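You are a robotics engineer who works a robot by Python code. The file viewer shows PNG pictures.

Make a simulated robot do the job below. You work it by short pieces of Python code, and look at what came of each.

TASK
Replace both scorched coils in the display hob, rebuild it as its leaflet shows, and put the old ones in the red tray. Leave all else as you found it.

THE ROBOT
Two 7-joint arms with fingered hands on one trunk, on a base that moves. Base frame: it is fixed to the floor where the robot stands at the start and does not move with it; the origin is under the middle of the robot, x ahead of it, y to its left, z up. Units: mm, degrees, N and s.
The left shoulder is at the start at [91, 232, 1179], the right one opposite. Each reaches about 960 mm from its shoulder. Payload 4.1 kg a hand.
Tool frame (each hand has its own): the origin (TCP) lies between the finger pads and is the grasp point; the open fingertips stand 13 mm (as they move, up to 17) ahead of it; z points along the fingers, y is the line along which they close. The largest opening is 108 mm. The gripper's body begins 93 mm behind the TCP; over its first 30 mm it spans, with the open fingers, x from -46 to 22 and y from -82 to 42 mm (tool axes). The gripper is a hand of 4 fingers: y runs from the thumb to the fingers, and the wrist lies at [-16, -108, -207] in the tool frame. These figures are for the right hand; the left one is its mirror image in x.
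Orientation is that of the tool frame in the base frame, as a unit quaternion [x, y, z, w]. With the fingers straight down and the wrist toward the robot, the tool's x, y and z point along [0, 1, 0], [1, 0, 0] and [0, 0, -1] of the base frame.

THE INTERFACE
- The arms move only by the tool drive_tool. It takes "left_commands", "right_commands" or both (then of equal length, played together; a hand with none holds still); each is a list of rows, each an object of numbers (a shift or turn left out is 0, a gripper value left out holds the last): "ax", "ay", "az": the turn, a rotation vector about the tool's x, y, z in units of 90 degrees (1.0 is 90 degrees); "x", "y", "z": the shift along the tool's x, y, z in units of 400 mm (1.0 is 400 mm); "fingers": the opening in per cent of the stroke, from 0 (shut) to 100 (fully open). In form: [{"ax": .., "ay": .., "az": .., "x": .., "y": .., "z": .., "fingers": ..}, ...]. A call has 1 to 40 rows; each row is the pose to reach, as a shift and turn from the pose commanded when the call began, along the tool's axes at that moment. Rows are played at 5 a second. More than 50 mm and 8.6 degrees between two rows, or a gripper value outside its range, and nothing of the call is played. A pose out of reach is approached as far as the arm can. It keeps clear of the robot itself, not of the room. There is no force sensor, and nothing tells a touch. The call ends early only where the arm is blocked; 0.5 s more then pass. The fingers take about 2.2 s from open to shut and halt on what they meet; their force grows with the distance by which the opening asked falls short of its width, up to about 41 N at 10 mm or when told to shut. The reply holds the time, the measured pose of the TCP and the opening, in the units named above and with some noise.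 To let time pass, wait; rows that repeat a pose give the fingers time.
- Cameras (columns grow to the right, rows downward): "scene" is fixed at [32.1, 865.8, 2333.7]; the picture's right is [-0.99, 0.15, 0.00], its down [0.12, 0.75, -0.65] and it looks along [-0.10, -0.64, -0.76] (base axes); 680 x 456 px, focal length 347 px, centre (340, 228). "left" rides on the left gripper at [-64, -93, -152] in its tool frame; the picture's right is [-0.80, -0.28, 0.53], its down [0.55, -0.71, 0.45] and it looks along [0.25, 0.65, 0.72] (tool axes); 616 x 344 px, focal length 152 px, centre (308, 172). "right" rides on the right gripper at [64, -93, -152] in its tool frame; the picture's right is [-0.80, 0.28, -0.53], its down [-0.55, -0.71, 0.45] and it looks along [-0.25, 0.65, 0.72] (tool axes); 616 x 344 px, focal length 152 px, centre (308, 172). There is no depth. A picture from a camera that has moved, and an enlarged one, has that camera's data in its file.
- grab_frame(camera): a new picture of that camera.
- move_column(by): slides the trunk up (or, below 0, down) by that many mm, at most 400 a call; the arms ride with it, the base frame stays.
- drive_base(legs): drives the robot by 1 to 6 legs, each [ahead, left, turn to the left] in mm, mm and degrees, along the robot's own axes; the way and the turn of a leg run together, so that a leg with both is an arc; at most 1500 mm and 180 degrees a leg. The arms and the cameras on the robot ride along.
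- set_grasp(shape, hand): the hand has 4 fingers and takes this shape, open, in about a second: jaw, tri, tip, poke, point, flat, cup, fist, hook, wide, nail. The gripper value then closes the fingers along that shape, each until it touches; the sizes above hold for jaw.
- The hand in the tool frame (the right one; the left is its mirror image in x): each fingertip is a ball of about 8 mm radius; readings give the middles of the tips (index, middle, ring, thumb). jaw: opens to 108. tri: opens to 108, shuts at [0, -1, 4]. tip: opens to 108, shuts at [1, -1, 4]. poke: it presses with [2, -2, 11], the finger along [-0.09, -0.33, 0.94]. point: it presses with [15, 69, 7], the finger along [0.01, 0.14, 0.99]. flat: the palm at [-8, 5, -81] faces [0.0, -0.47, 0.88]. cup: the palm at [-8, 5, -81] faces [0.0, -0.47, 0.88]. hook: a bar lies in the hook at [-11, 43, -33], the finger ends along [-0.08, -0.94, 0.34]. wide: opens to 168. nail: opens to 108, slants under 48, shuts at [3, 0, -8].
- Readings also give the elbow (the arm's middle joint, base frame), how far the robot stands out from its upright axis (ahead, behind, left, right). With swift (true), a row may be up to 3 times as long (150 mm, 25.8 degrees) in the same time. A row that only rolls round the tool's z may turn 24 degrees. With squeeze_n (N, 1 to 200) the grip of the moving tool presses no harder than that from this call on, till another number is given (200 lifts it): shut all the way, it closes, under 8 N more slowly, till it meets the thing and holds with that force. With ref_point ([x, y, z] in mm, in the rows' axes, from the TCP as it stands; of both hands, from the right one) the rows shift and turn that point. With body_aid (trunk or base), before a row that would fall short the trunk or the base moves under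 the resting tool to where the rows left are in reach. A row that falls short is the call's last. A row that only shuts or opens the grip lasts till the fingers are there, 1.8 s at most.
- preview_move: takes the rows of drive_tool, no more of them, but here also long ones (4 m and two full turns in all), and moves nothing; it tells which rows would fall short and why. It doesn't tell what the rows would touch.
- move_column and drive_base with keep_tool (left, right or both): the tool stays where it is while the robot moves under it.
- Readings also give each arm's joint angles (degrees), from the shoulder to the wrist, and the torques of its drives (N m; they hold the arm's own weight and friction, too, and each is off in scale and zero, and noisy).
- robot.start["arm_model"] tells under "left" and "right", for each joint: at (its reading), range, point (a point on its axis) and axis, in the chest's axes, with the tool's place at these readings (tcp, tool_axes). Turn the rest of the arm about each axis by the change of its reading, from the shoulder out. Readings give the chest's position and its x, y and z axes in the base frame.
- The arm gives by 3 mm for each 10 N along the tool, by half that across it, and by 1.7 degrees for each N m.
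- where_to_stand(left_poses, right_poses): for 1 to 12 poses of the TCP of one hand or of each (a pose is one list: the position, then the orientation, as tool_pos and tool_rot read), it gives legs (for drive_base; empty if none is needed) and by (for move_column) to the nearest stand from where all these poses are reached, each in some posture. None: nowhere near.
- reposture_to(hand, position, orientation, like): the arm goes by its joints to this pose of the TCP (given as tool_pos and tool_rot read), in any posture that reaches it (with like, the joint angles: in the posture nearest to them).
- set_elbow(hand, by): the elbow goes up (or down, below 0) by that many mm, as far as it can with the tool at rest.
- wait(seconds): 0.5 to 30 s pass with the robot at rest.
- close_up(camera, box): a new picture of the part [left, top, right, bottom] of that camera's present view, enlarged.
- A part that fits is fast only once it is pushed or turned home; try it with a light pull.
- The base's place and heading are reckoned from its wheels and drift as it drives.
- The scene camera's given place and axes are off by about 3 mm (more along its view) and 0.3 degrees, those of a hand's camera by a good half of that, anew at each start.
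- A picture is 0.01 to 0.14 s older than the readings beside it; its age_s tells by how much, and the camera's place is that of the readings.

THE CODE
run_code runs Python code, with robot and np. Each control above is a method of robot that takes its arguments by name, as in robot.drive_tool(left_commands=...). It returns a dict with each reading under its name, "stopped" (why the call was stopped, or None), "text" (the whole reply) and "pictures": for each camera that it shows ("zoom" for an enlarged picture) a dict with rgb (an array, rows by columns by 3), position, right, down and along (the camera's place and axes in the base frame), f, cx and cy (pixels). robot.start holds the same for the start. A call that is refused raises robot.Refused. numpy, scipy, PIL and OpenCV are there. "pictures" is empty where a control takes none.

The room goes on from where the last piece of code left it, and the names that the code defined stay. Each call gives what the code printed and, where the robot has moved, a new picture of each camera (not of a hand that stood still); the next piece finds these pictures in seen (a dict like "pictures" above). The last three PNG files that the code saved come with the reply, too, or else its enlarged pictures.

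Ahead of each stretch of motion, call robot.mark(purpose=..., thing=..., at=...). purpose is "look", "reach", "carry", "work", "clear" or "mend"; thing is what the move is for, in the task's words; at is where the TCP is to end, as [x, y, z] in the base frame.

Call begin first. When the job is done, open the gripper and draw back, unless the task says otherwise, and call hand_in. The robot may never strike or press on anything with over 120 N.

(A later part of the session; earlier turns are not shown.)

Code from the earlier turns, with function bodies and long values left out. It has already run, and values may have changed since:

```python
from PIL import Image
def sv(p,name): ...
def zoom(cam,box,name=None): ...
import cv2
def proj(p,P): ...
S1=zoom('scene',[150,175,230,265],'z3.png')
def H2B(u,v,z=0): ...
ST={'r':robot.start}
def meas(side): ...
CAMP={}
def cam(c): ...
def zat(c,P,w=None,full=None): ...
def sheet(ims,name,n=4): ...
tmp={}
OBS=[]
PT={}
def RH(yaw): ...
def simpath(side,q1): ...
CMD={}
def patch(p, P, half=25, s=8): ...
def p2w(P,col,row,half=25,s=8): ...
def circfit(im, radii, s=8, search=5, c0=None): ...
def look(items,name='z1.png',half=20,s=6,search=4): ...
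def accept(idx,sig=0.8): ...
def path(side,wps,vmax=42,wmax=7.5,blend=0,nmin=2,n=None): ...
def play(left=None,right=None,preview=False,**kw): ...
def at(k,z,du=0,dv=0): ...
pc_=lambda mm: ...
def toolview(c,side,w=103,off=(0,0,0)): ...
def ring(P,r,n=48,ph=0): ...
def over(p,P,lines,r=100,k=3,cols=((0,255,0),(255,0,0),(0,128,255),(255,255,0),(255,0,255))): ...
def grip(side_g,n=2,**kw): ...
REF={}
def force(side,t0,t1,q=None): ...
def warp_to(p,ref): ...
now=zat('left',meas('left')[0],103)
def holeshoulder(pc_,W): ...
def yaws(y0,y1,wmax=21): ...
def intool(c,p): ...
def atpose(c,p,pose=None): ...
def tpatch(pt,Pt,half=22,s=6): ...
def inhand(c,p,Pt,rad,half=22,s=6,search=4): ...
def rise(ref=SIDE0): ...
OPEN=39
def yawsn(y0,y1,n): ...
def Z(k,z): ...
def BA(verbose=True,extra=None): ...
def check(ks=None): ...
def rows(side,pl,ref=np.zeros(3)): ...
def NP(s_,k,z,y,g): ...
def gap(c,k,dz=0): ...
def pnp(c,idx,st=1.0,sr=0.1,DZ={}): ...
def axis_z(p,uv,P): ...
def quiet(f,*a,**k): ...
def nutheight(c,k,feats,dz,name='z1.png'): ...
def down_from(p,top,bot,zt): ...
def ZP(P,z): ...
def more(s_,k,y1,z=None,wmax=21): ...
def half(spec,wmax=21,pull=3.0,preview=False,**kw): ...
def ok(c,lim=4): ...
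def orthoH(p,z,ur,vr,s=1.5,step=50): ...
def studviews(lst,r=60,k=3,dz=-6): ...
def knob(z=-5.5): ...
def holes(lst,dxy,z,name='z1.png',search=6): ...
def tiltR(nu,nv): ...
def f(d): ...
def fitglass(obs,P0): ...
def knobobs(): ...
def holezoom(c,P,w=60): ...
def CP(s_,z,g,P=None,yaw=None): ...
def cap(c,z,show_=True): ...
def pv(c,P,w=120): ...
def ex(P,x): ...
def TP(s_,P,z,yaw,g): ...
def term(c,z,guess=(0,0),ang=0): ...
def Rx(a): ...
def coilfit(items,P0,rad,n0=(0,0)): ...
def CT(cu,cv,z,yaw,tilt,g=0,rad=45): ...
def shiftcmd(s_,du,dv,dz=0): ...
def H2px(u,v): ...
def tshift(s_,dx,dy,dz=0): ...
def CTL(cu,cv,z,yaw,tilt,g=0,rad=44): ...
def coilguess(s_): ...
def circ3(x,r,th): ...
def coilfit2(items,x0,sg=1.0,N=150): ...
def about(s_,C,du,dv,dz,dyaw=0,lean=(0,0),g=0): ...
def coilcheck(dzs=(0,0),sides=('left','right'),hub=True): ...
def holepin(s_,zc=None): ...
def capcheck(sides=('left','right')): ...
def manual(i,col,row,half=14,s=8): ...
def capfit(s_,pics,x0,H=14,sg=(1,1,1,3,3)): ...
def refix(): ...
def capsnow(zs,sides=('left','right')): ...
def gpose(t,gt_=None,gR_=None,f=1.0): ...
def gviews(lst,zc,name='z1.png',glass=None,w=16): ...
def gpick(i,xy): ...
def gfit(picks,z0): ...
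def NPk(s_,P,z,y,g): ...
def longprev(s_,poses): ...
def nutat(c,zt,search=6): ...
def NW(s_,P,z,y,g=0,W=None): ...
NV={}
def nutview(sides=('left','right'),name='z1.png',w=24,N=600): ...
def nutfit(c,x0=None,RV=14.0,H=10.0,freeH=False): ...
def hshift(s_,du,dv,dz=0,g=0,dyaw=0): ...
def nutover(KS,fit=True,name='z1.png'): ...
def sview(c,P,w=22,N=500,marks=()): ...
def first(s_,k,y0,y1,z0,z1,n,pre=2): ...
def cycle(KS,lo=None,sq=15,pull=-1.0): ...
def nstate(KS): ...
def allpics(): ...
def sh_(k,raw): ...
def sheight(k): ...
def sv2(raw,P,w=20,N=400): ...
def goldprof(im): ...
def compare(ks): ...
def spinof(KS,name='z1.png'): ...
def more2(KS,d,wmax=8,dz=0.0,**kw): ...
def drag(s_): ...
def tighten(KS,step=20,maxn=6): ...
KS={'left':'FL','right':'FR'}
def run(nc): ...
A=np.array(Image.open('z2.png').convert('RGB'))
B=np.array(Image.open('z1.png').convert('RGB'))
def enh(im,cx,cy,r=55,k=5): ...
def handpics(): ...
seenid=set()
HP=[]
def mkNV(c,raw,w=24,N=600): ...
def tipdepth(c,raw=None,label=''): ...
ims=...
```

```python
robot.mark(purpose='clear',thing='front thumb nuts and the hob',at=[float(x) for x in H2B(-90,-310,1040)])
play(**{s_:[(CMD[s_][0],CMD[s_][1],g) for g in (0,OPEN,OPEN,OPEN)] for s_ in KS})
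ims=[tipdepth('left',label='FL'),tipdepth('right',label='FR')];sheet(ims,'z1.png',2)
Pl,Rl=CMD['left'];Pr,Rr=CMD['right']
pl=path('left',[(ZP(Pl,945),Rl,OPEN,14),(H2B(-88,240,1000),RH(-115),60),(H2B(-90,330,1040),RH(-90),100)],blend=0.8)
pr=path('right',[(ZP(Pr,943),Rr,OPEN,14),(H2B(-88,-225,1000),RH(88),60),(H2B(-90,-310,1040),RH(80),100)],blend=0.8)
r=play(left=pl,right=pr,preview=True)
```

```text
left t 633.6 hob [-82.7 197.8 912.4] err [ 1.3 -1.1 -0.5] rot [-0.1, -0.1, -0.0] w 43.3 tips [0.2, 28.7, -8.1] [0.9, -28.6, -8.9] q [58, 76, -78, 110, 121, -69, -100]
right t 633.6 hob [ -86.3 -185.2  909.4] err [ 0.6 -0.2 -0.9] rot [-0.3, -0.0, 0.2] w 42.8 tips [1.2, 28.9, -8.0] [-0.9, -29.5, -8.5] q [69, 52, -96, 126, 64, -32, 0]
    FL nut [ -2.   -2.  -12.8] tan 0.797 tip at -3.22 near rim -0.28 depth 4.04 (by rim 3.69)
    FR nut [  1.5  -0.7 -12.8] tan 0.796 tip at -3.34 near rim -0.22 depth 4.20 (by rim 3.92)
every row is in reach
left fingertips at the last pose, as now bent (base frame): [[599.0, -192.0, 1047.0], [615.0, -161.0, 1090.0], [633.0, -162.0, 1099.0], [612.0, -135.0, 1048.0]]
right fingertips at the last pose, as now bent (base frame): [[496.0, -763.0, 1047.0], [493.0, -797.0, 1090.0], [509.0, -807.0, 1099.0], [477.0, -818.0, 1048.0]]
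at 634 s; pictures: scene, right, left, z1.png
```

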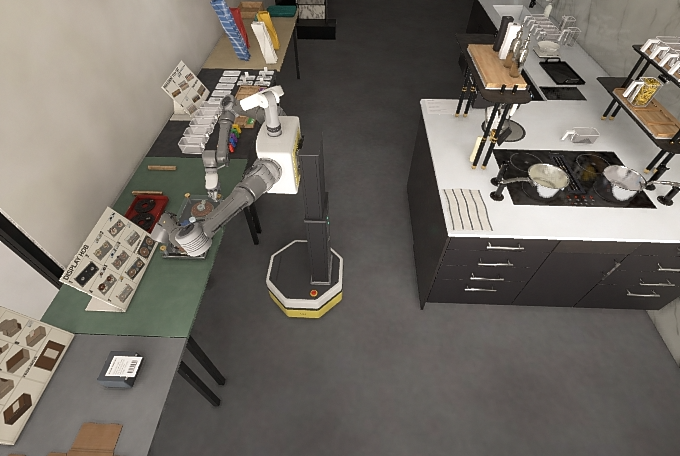

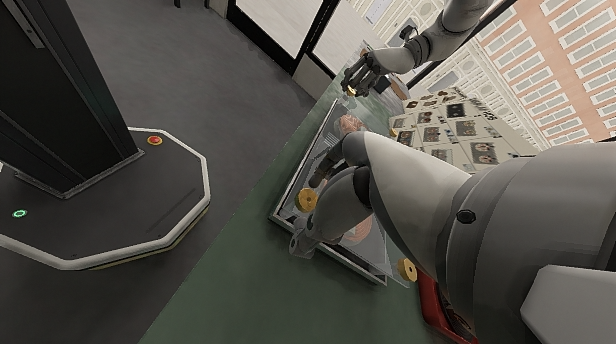

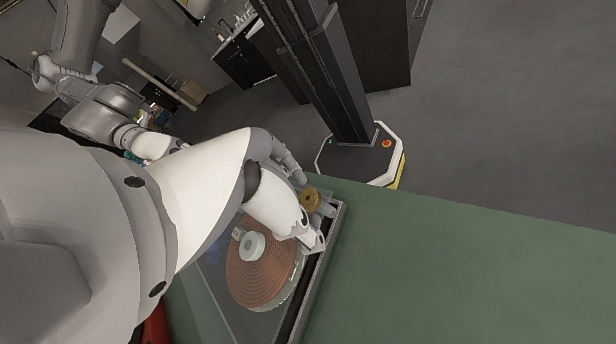

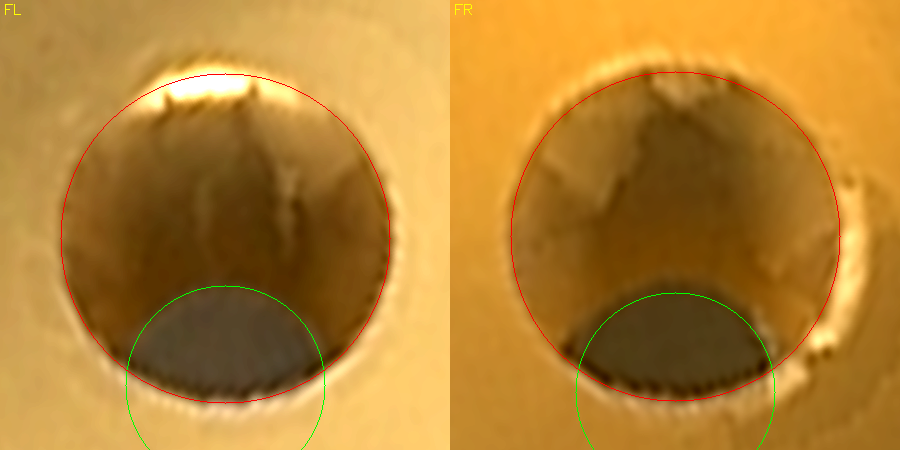

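```python
play(left=pl,right=pr)
cam('scene');cam('left');cam('right')
for k in ('FL','FR','BL','BR'): sheight(k)
sv(zoom('scene',[110,165,250,280]),'z1.png')
sheet([pv('left',H2B(6,6,900),260)['rgb'],pv('right',H2B(6,6,900),260)['rgb']],'z2.png',2)
a=zoom('scene',[40,130,260,345]);sv(a,'z3.png')
```

```text
left t 636.1 hob [ -91.2  328.3 1037.8] err [-1.2 -1.7 -2.2] rot [-0.4, 0.2, -0.1] w 87.9 tips [0.4, 50.3, 4.2] [5.8, -50.9, 3.0] q [58, 102, -72, 108, 139, -63, -87]
right t 636.1 hob [ -87.9 -309.7 1039.9] err [ 2.1  0.3 -0.1] rot [0.1, 0.1, -0.1] w 90.6 tips [0.0, 51.8, 3.5] [-6.6, -52.1, 2.4] q [81, 79, -94, 140, 84, -31, -5]
    FL above home -0.10 (thread count -0.30) [[414.4, 923.6, 0.25], [399.15, 923.8, 0.5]]
    FR above home -0.02 (thread count -0.30) [[413.47, 923.9, 0.0], [391.93, 923.9, -0.25]]
    BL above home -2.57 (thread count -0.20) [[15.49, 921.0, 0.75], [16.94, 921.0, 0.75]]
    BR above home -0.05 (thread count -0.17) [[372.78, 923.85, 0.0], [331.38, 923.8, 0.0]]
at 636 s; pictures: scene, right, left, z1.png, z2.png, z3.png
```

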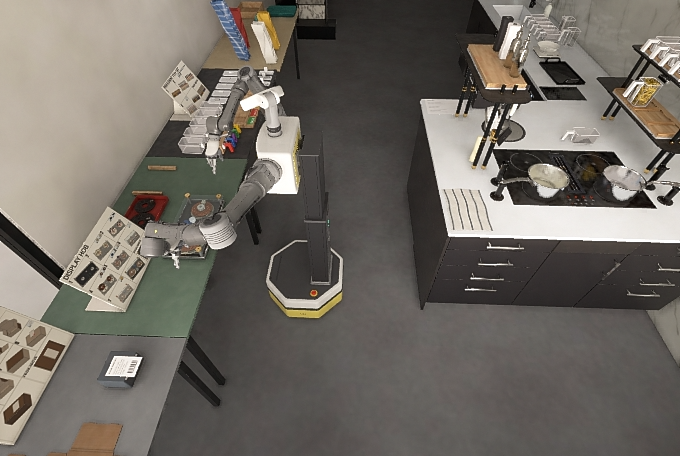

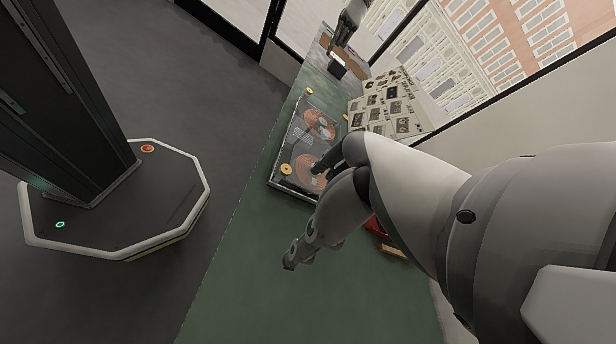

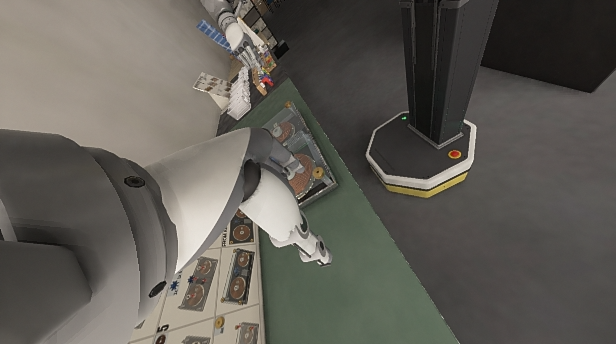

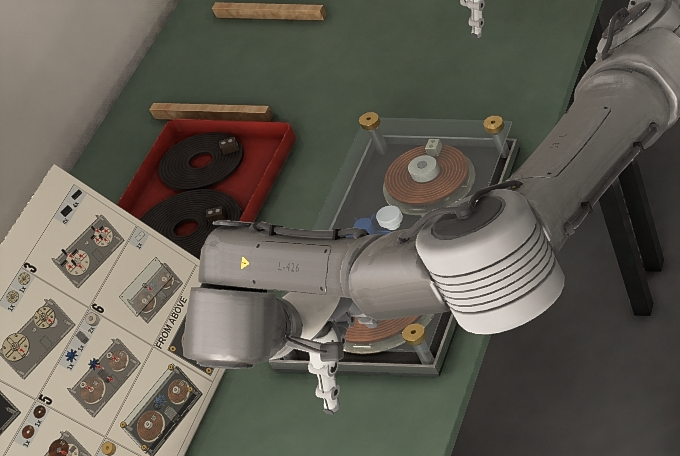

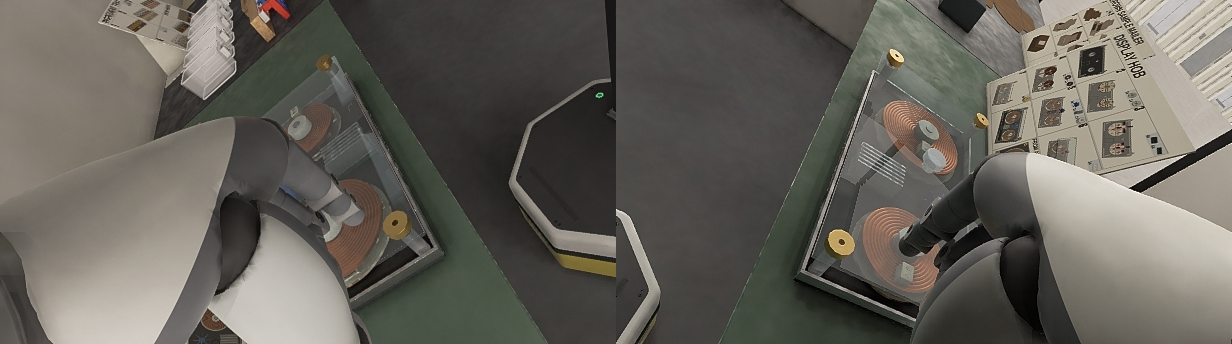

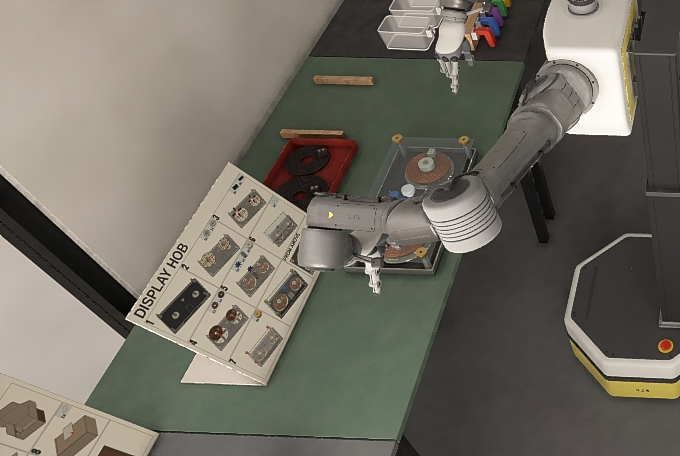

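```python
def samebox(p0):
    s=p0['f']/CAMP['scene']['f'];l=CAMP['scene']['cx']-p0['cx']/s;t=CAMP['scene']['cy']-p0['cy']/s;H_,W_=p0['rgb'].shape[:2]
    return zoom('scene',[float(l),float(t),float(l+W_/s),float(t+H_/s)])
ims=[]
for k in ('FL','FR','BR'):
    p0=tmp[('scene',k)][0];v=[sh_(k,samebox(p0))[1] for i in range(3)];print(k,'found',round(sh_(k,p0)[1],2),'now',np.round(v,2).tolist())
    a=sv2(p0,PT[k]-[0,0,3]);b=sv2(samebox(p0),PT[k]-[0,0,3]);ims+=[a,b,np.hstack([a[:,:200],b[:,200:]])]
sheet(ims,'z1.png',3)
s0=robot.start['pictures']['scene']['rgb'];s1=cam('scene')['rgb']
d=cv2.GaussianBlur(np.abs(s0.astype(np.float32)-s1).max(-1),(0,0),1)
sheet([s0,s1,cv2.cvtColor(np.clip(d*4,0,255).astype(np.uint8),cv2.COLOR_GRAY2RGB)],'z2.png',2)
sheet([S1['rgb'],samebox(S1)['rgb']],'z3.png',2)
```

```text
FL found 923.85 now [923.7, 923.8, 923.8]
FR found 923.9 now [923.9, 923.9, 923.9]
BR found 923.9 now [923.9, 923.9, 923.9]
at 636 s; pictures: z1.png, z2.png, z3.png
```

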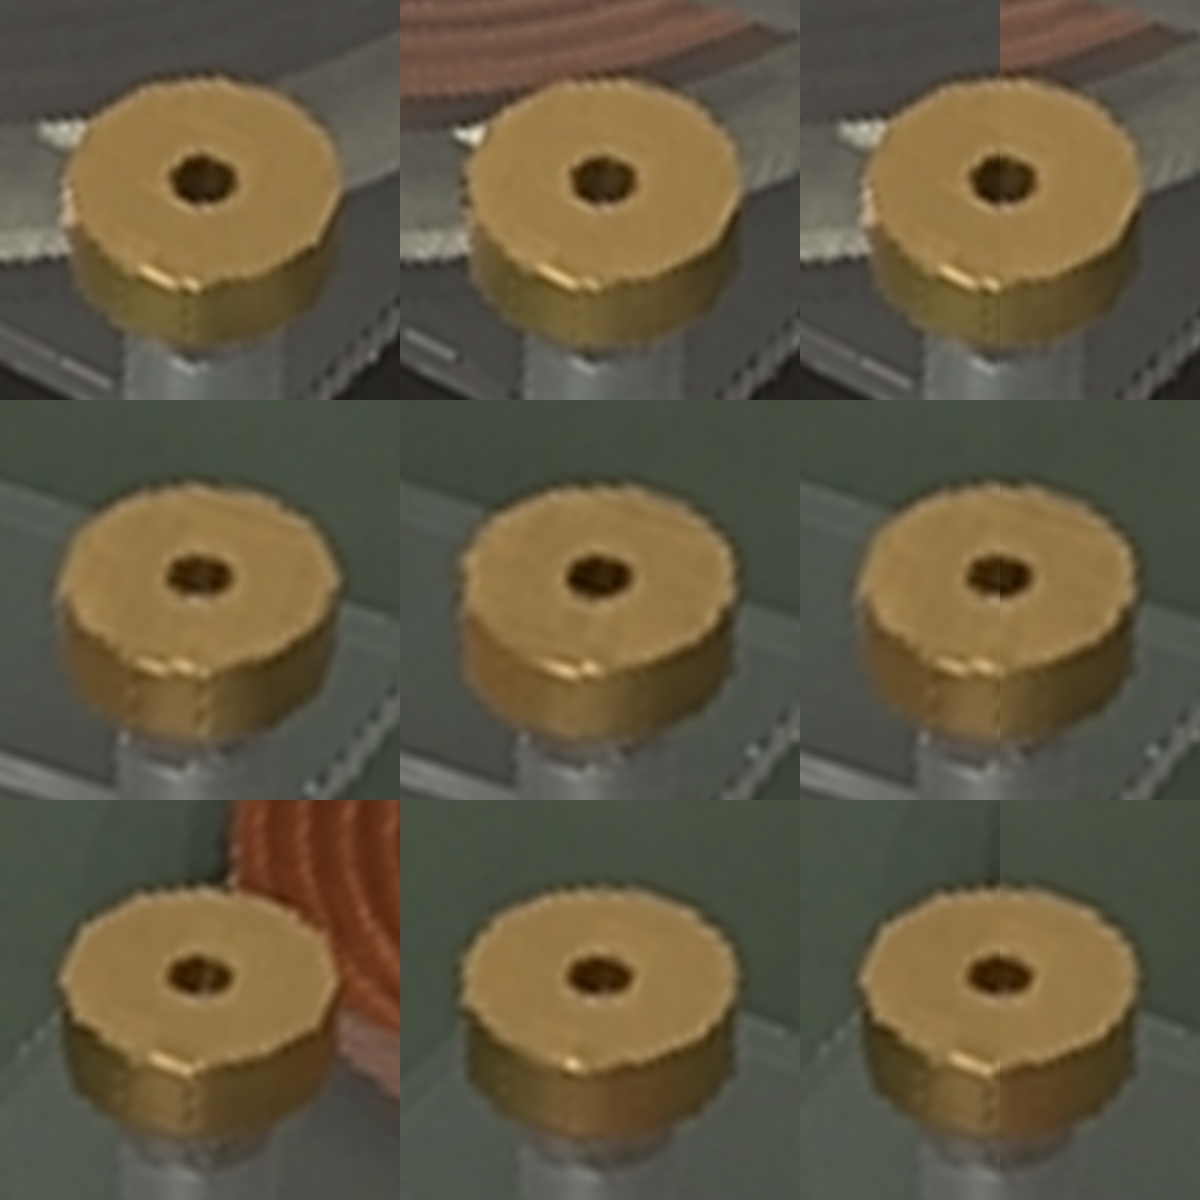

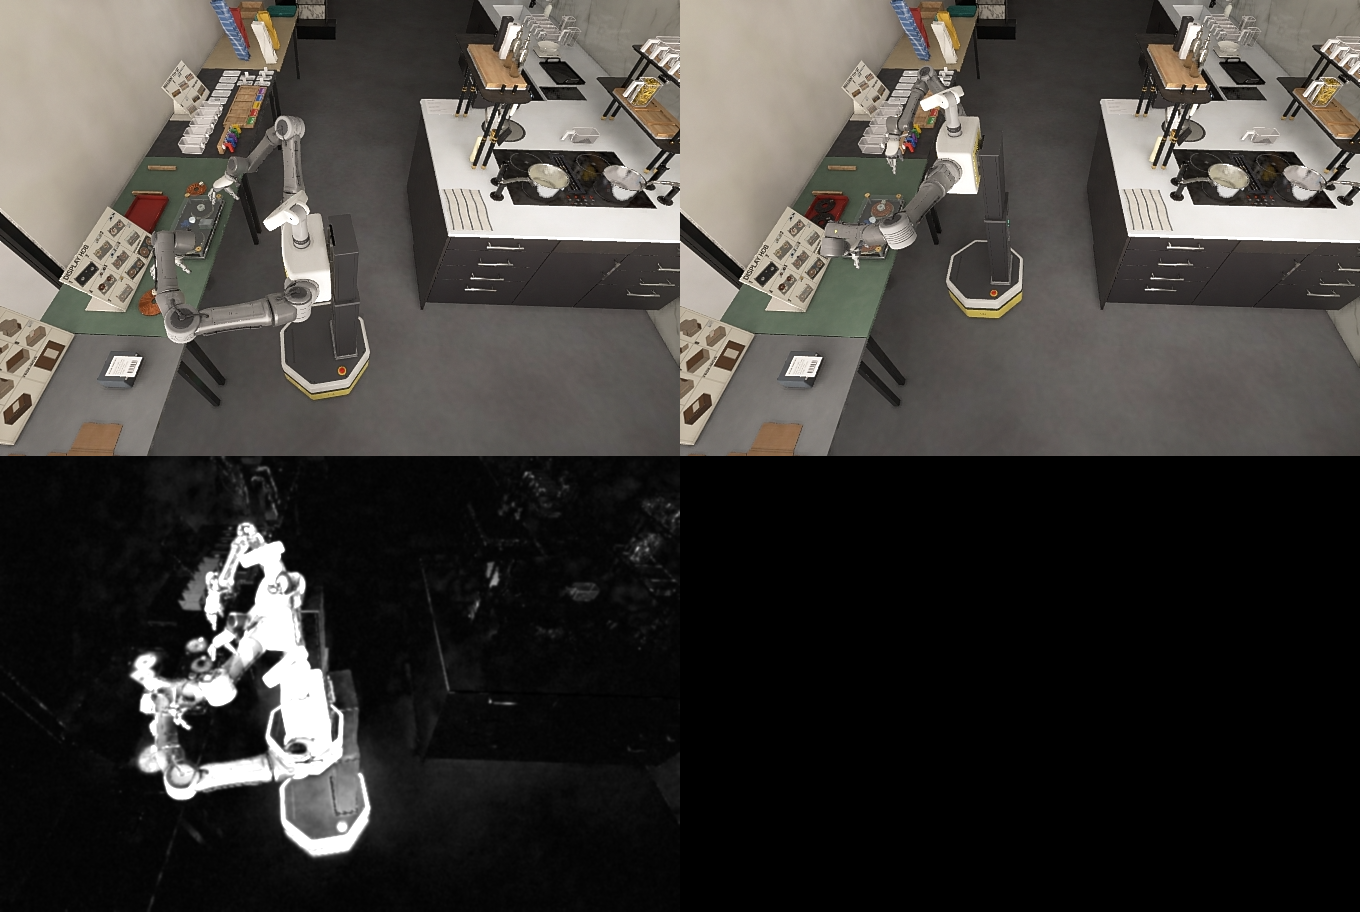

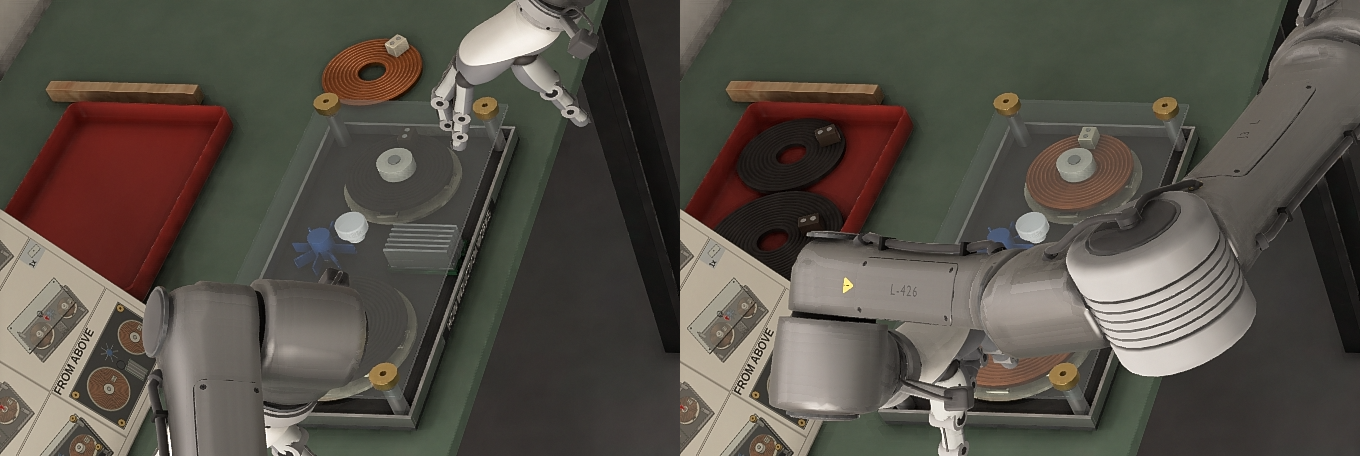

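```python
f=lambda im:cv2.resize(im[60:180,150:290],None,fx=4,fy=4,interpolation=cv2.INTER_CUBIC)
sheet([f(s0),f(s1)],'z1.png',2)
cam('right');cam('left')
sheet([pv('right',PT['BL'],60)['rgb'],pv('right',PT['FL'],60)['rgb'],pv('right',H2B(6,112,890),103)['rgb'],pv('left',H2B(5,-118,890),103)['rgb']],'z2.png',2)
print(ST['r']['left_grip_width'],ST['r']['right_grip_width'])
```

```text
87.9 90.6
at 636 s; pictures: z1.png, z2.png
```

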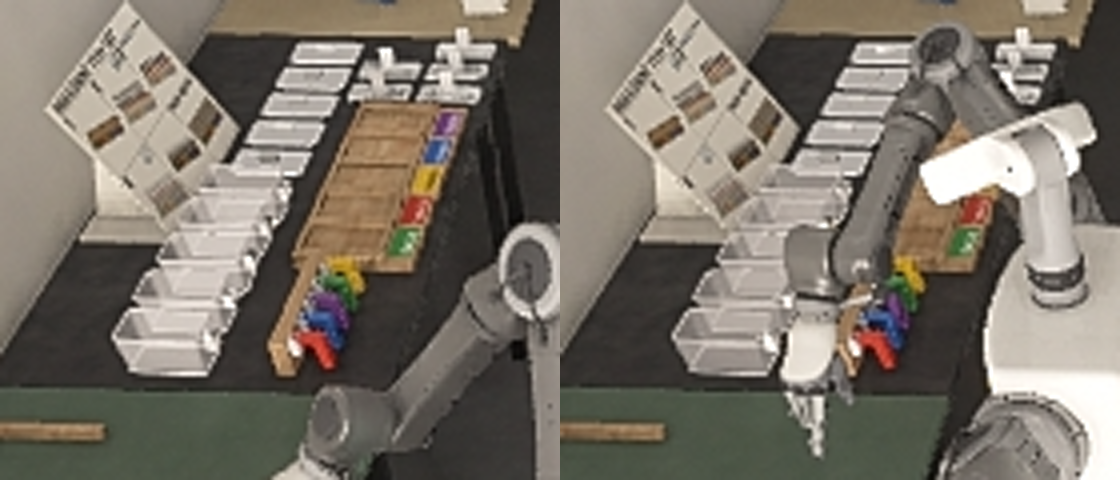

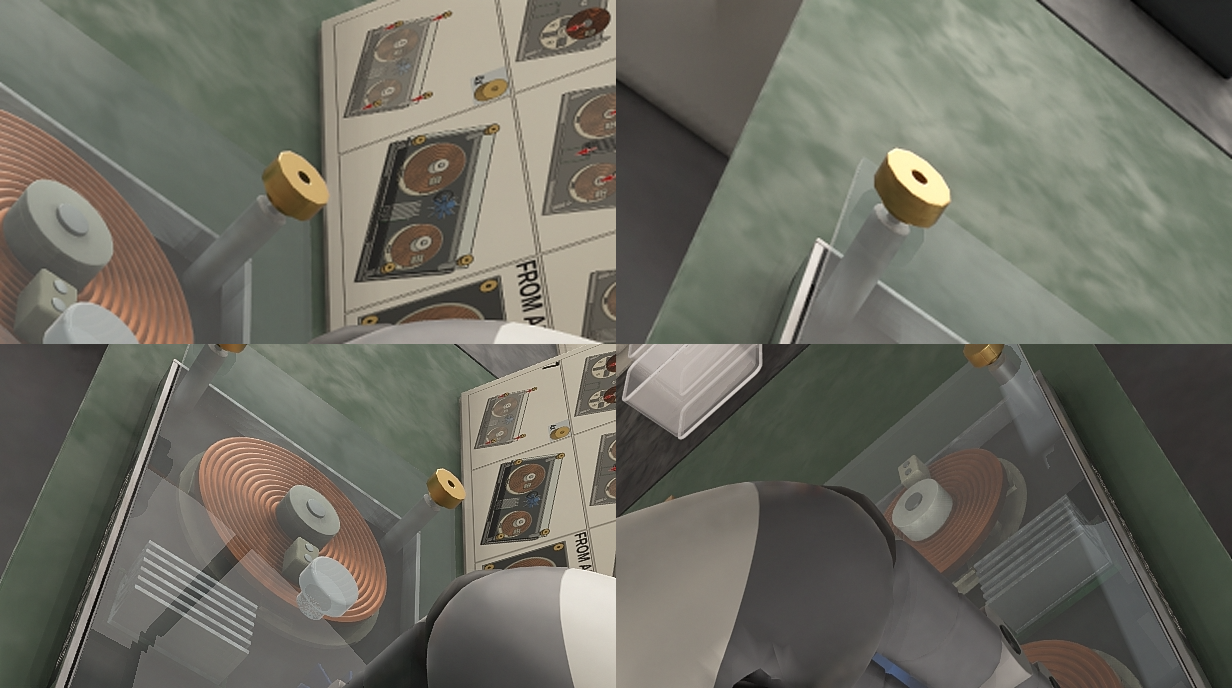

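Request:
hand_in()

```text
Handed in.
```

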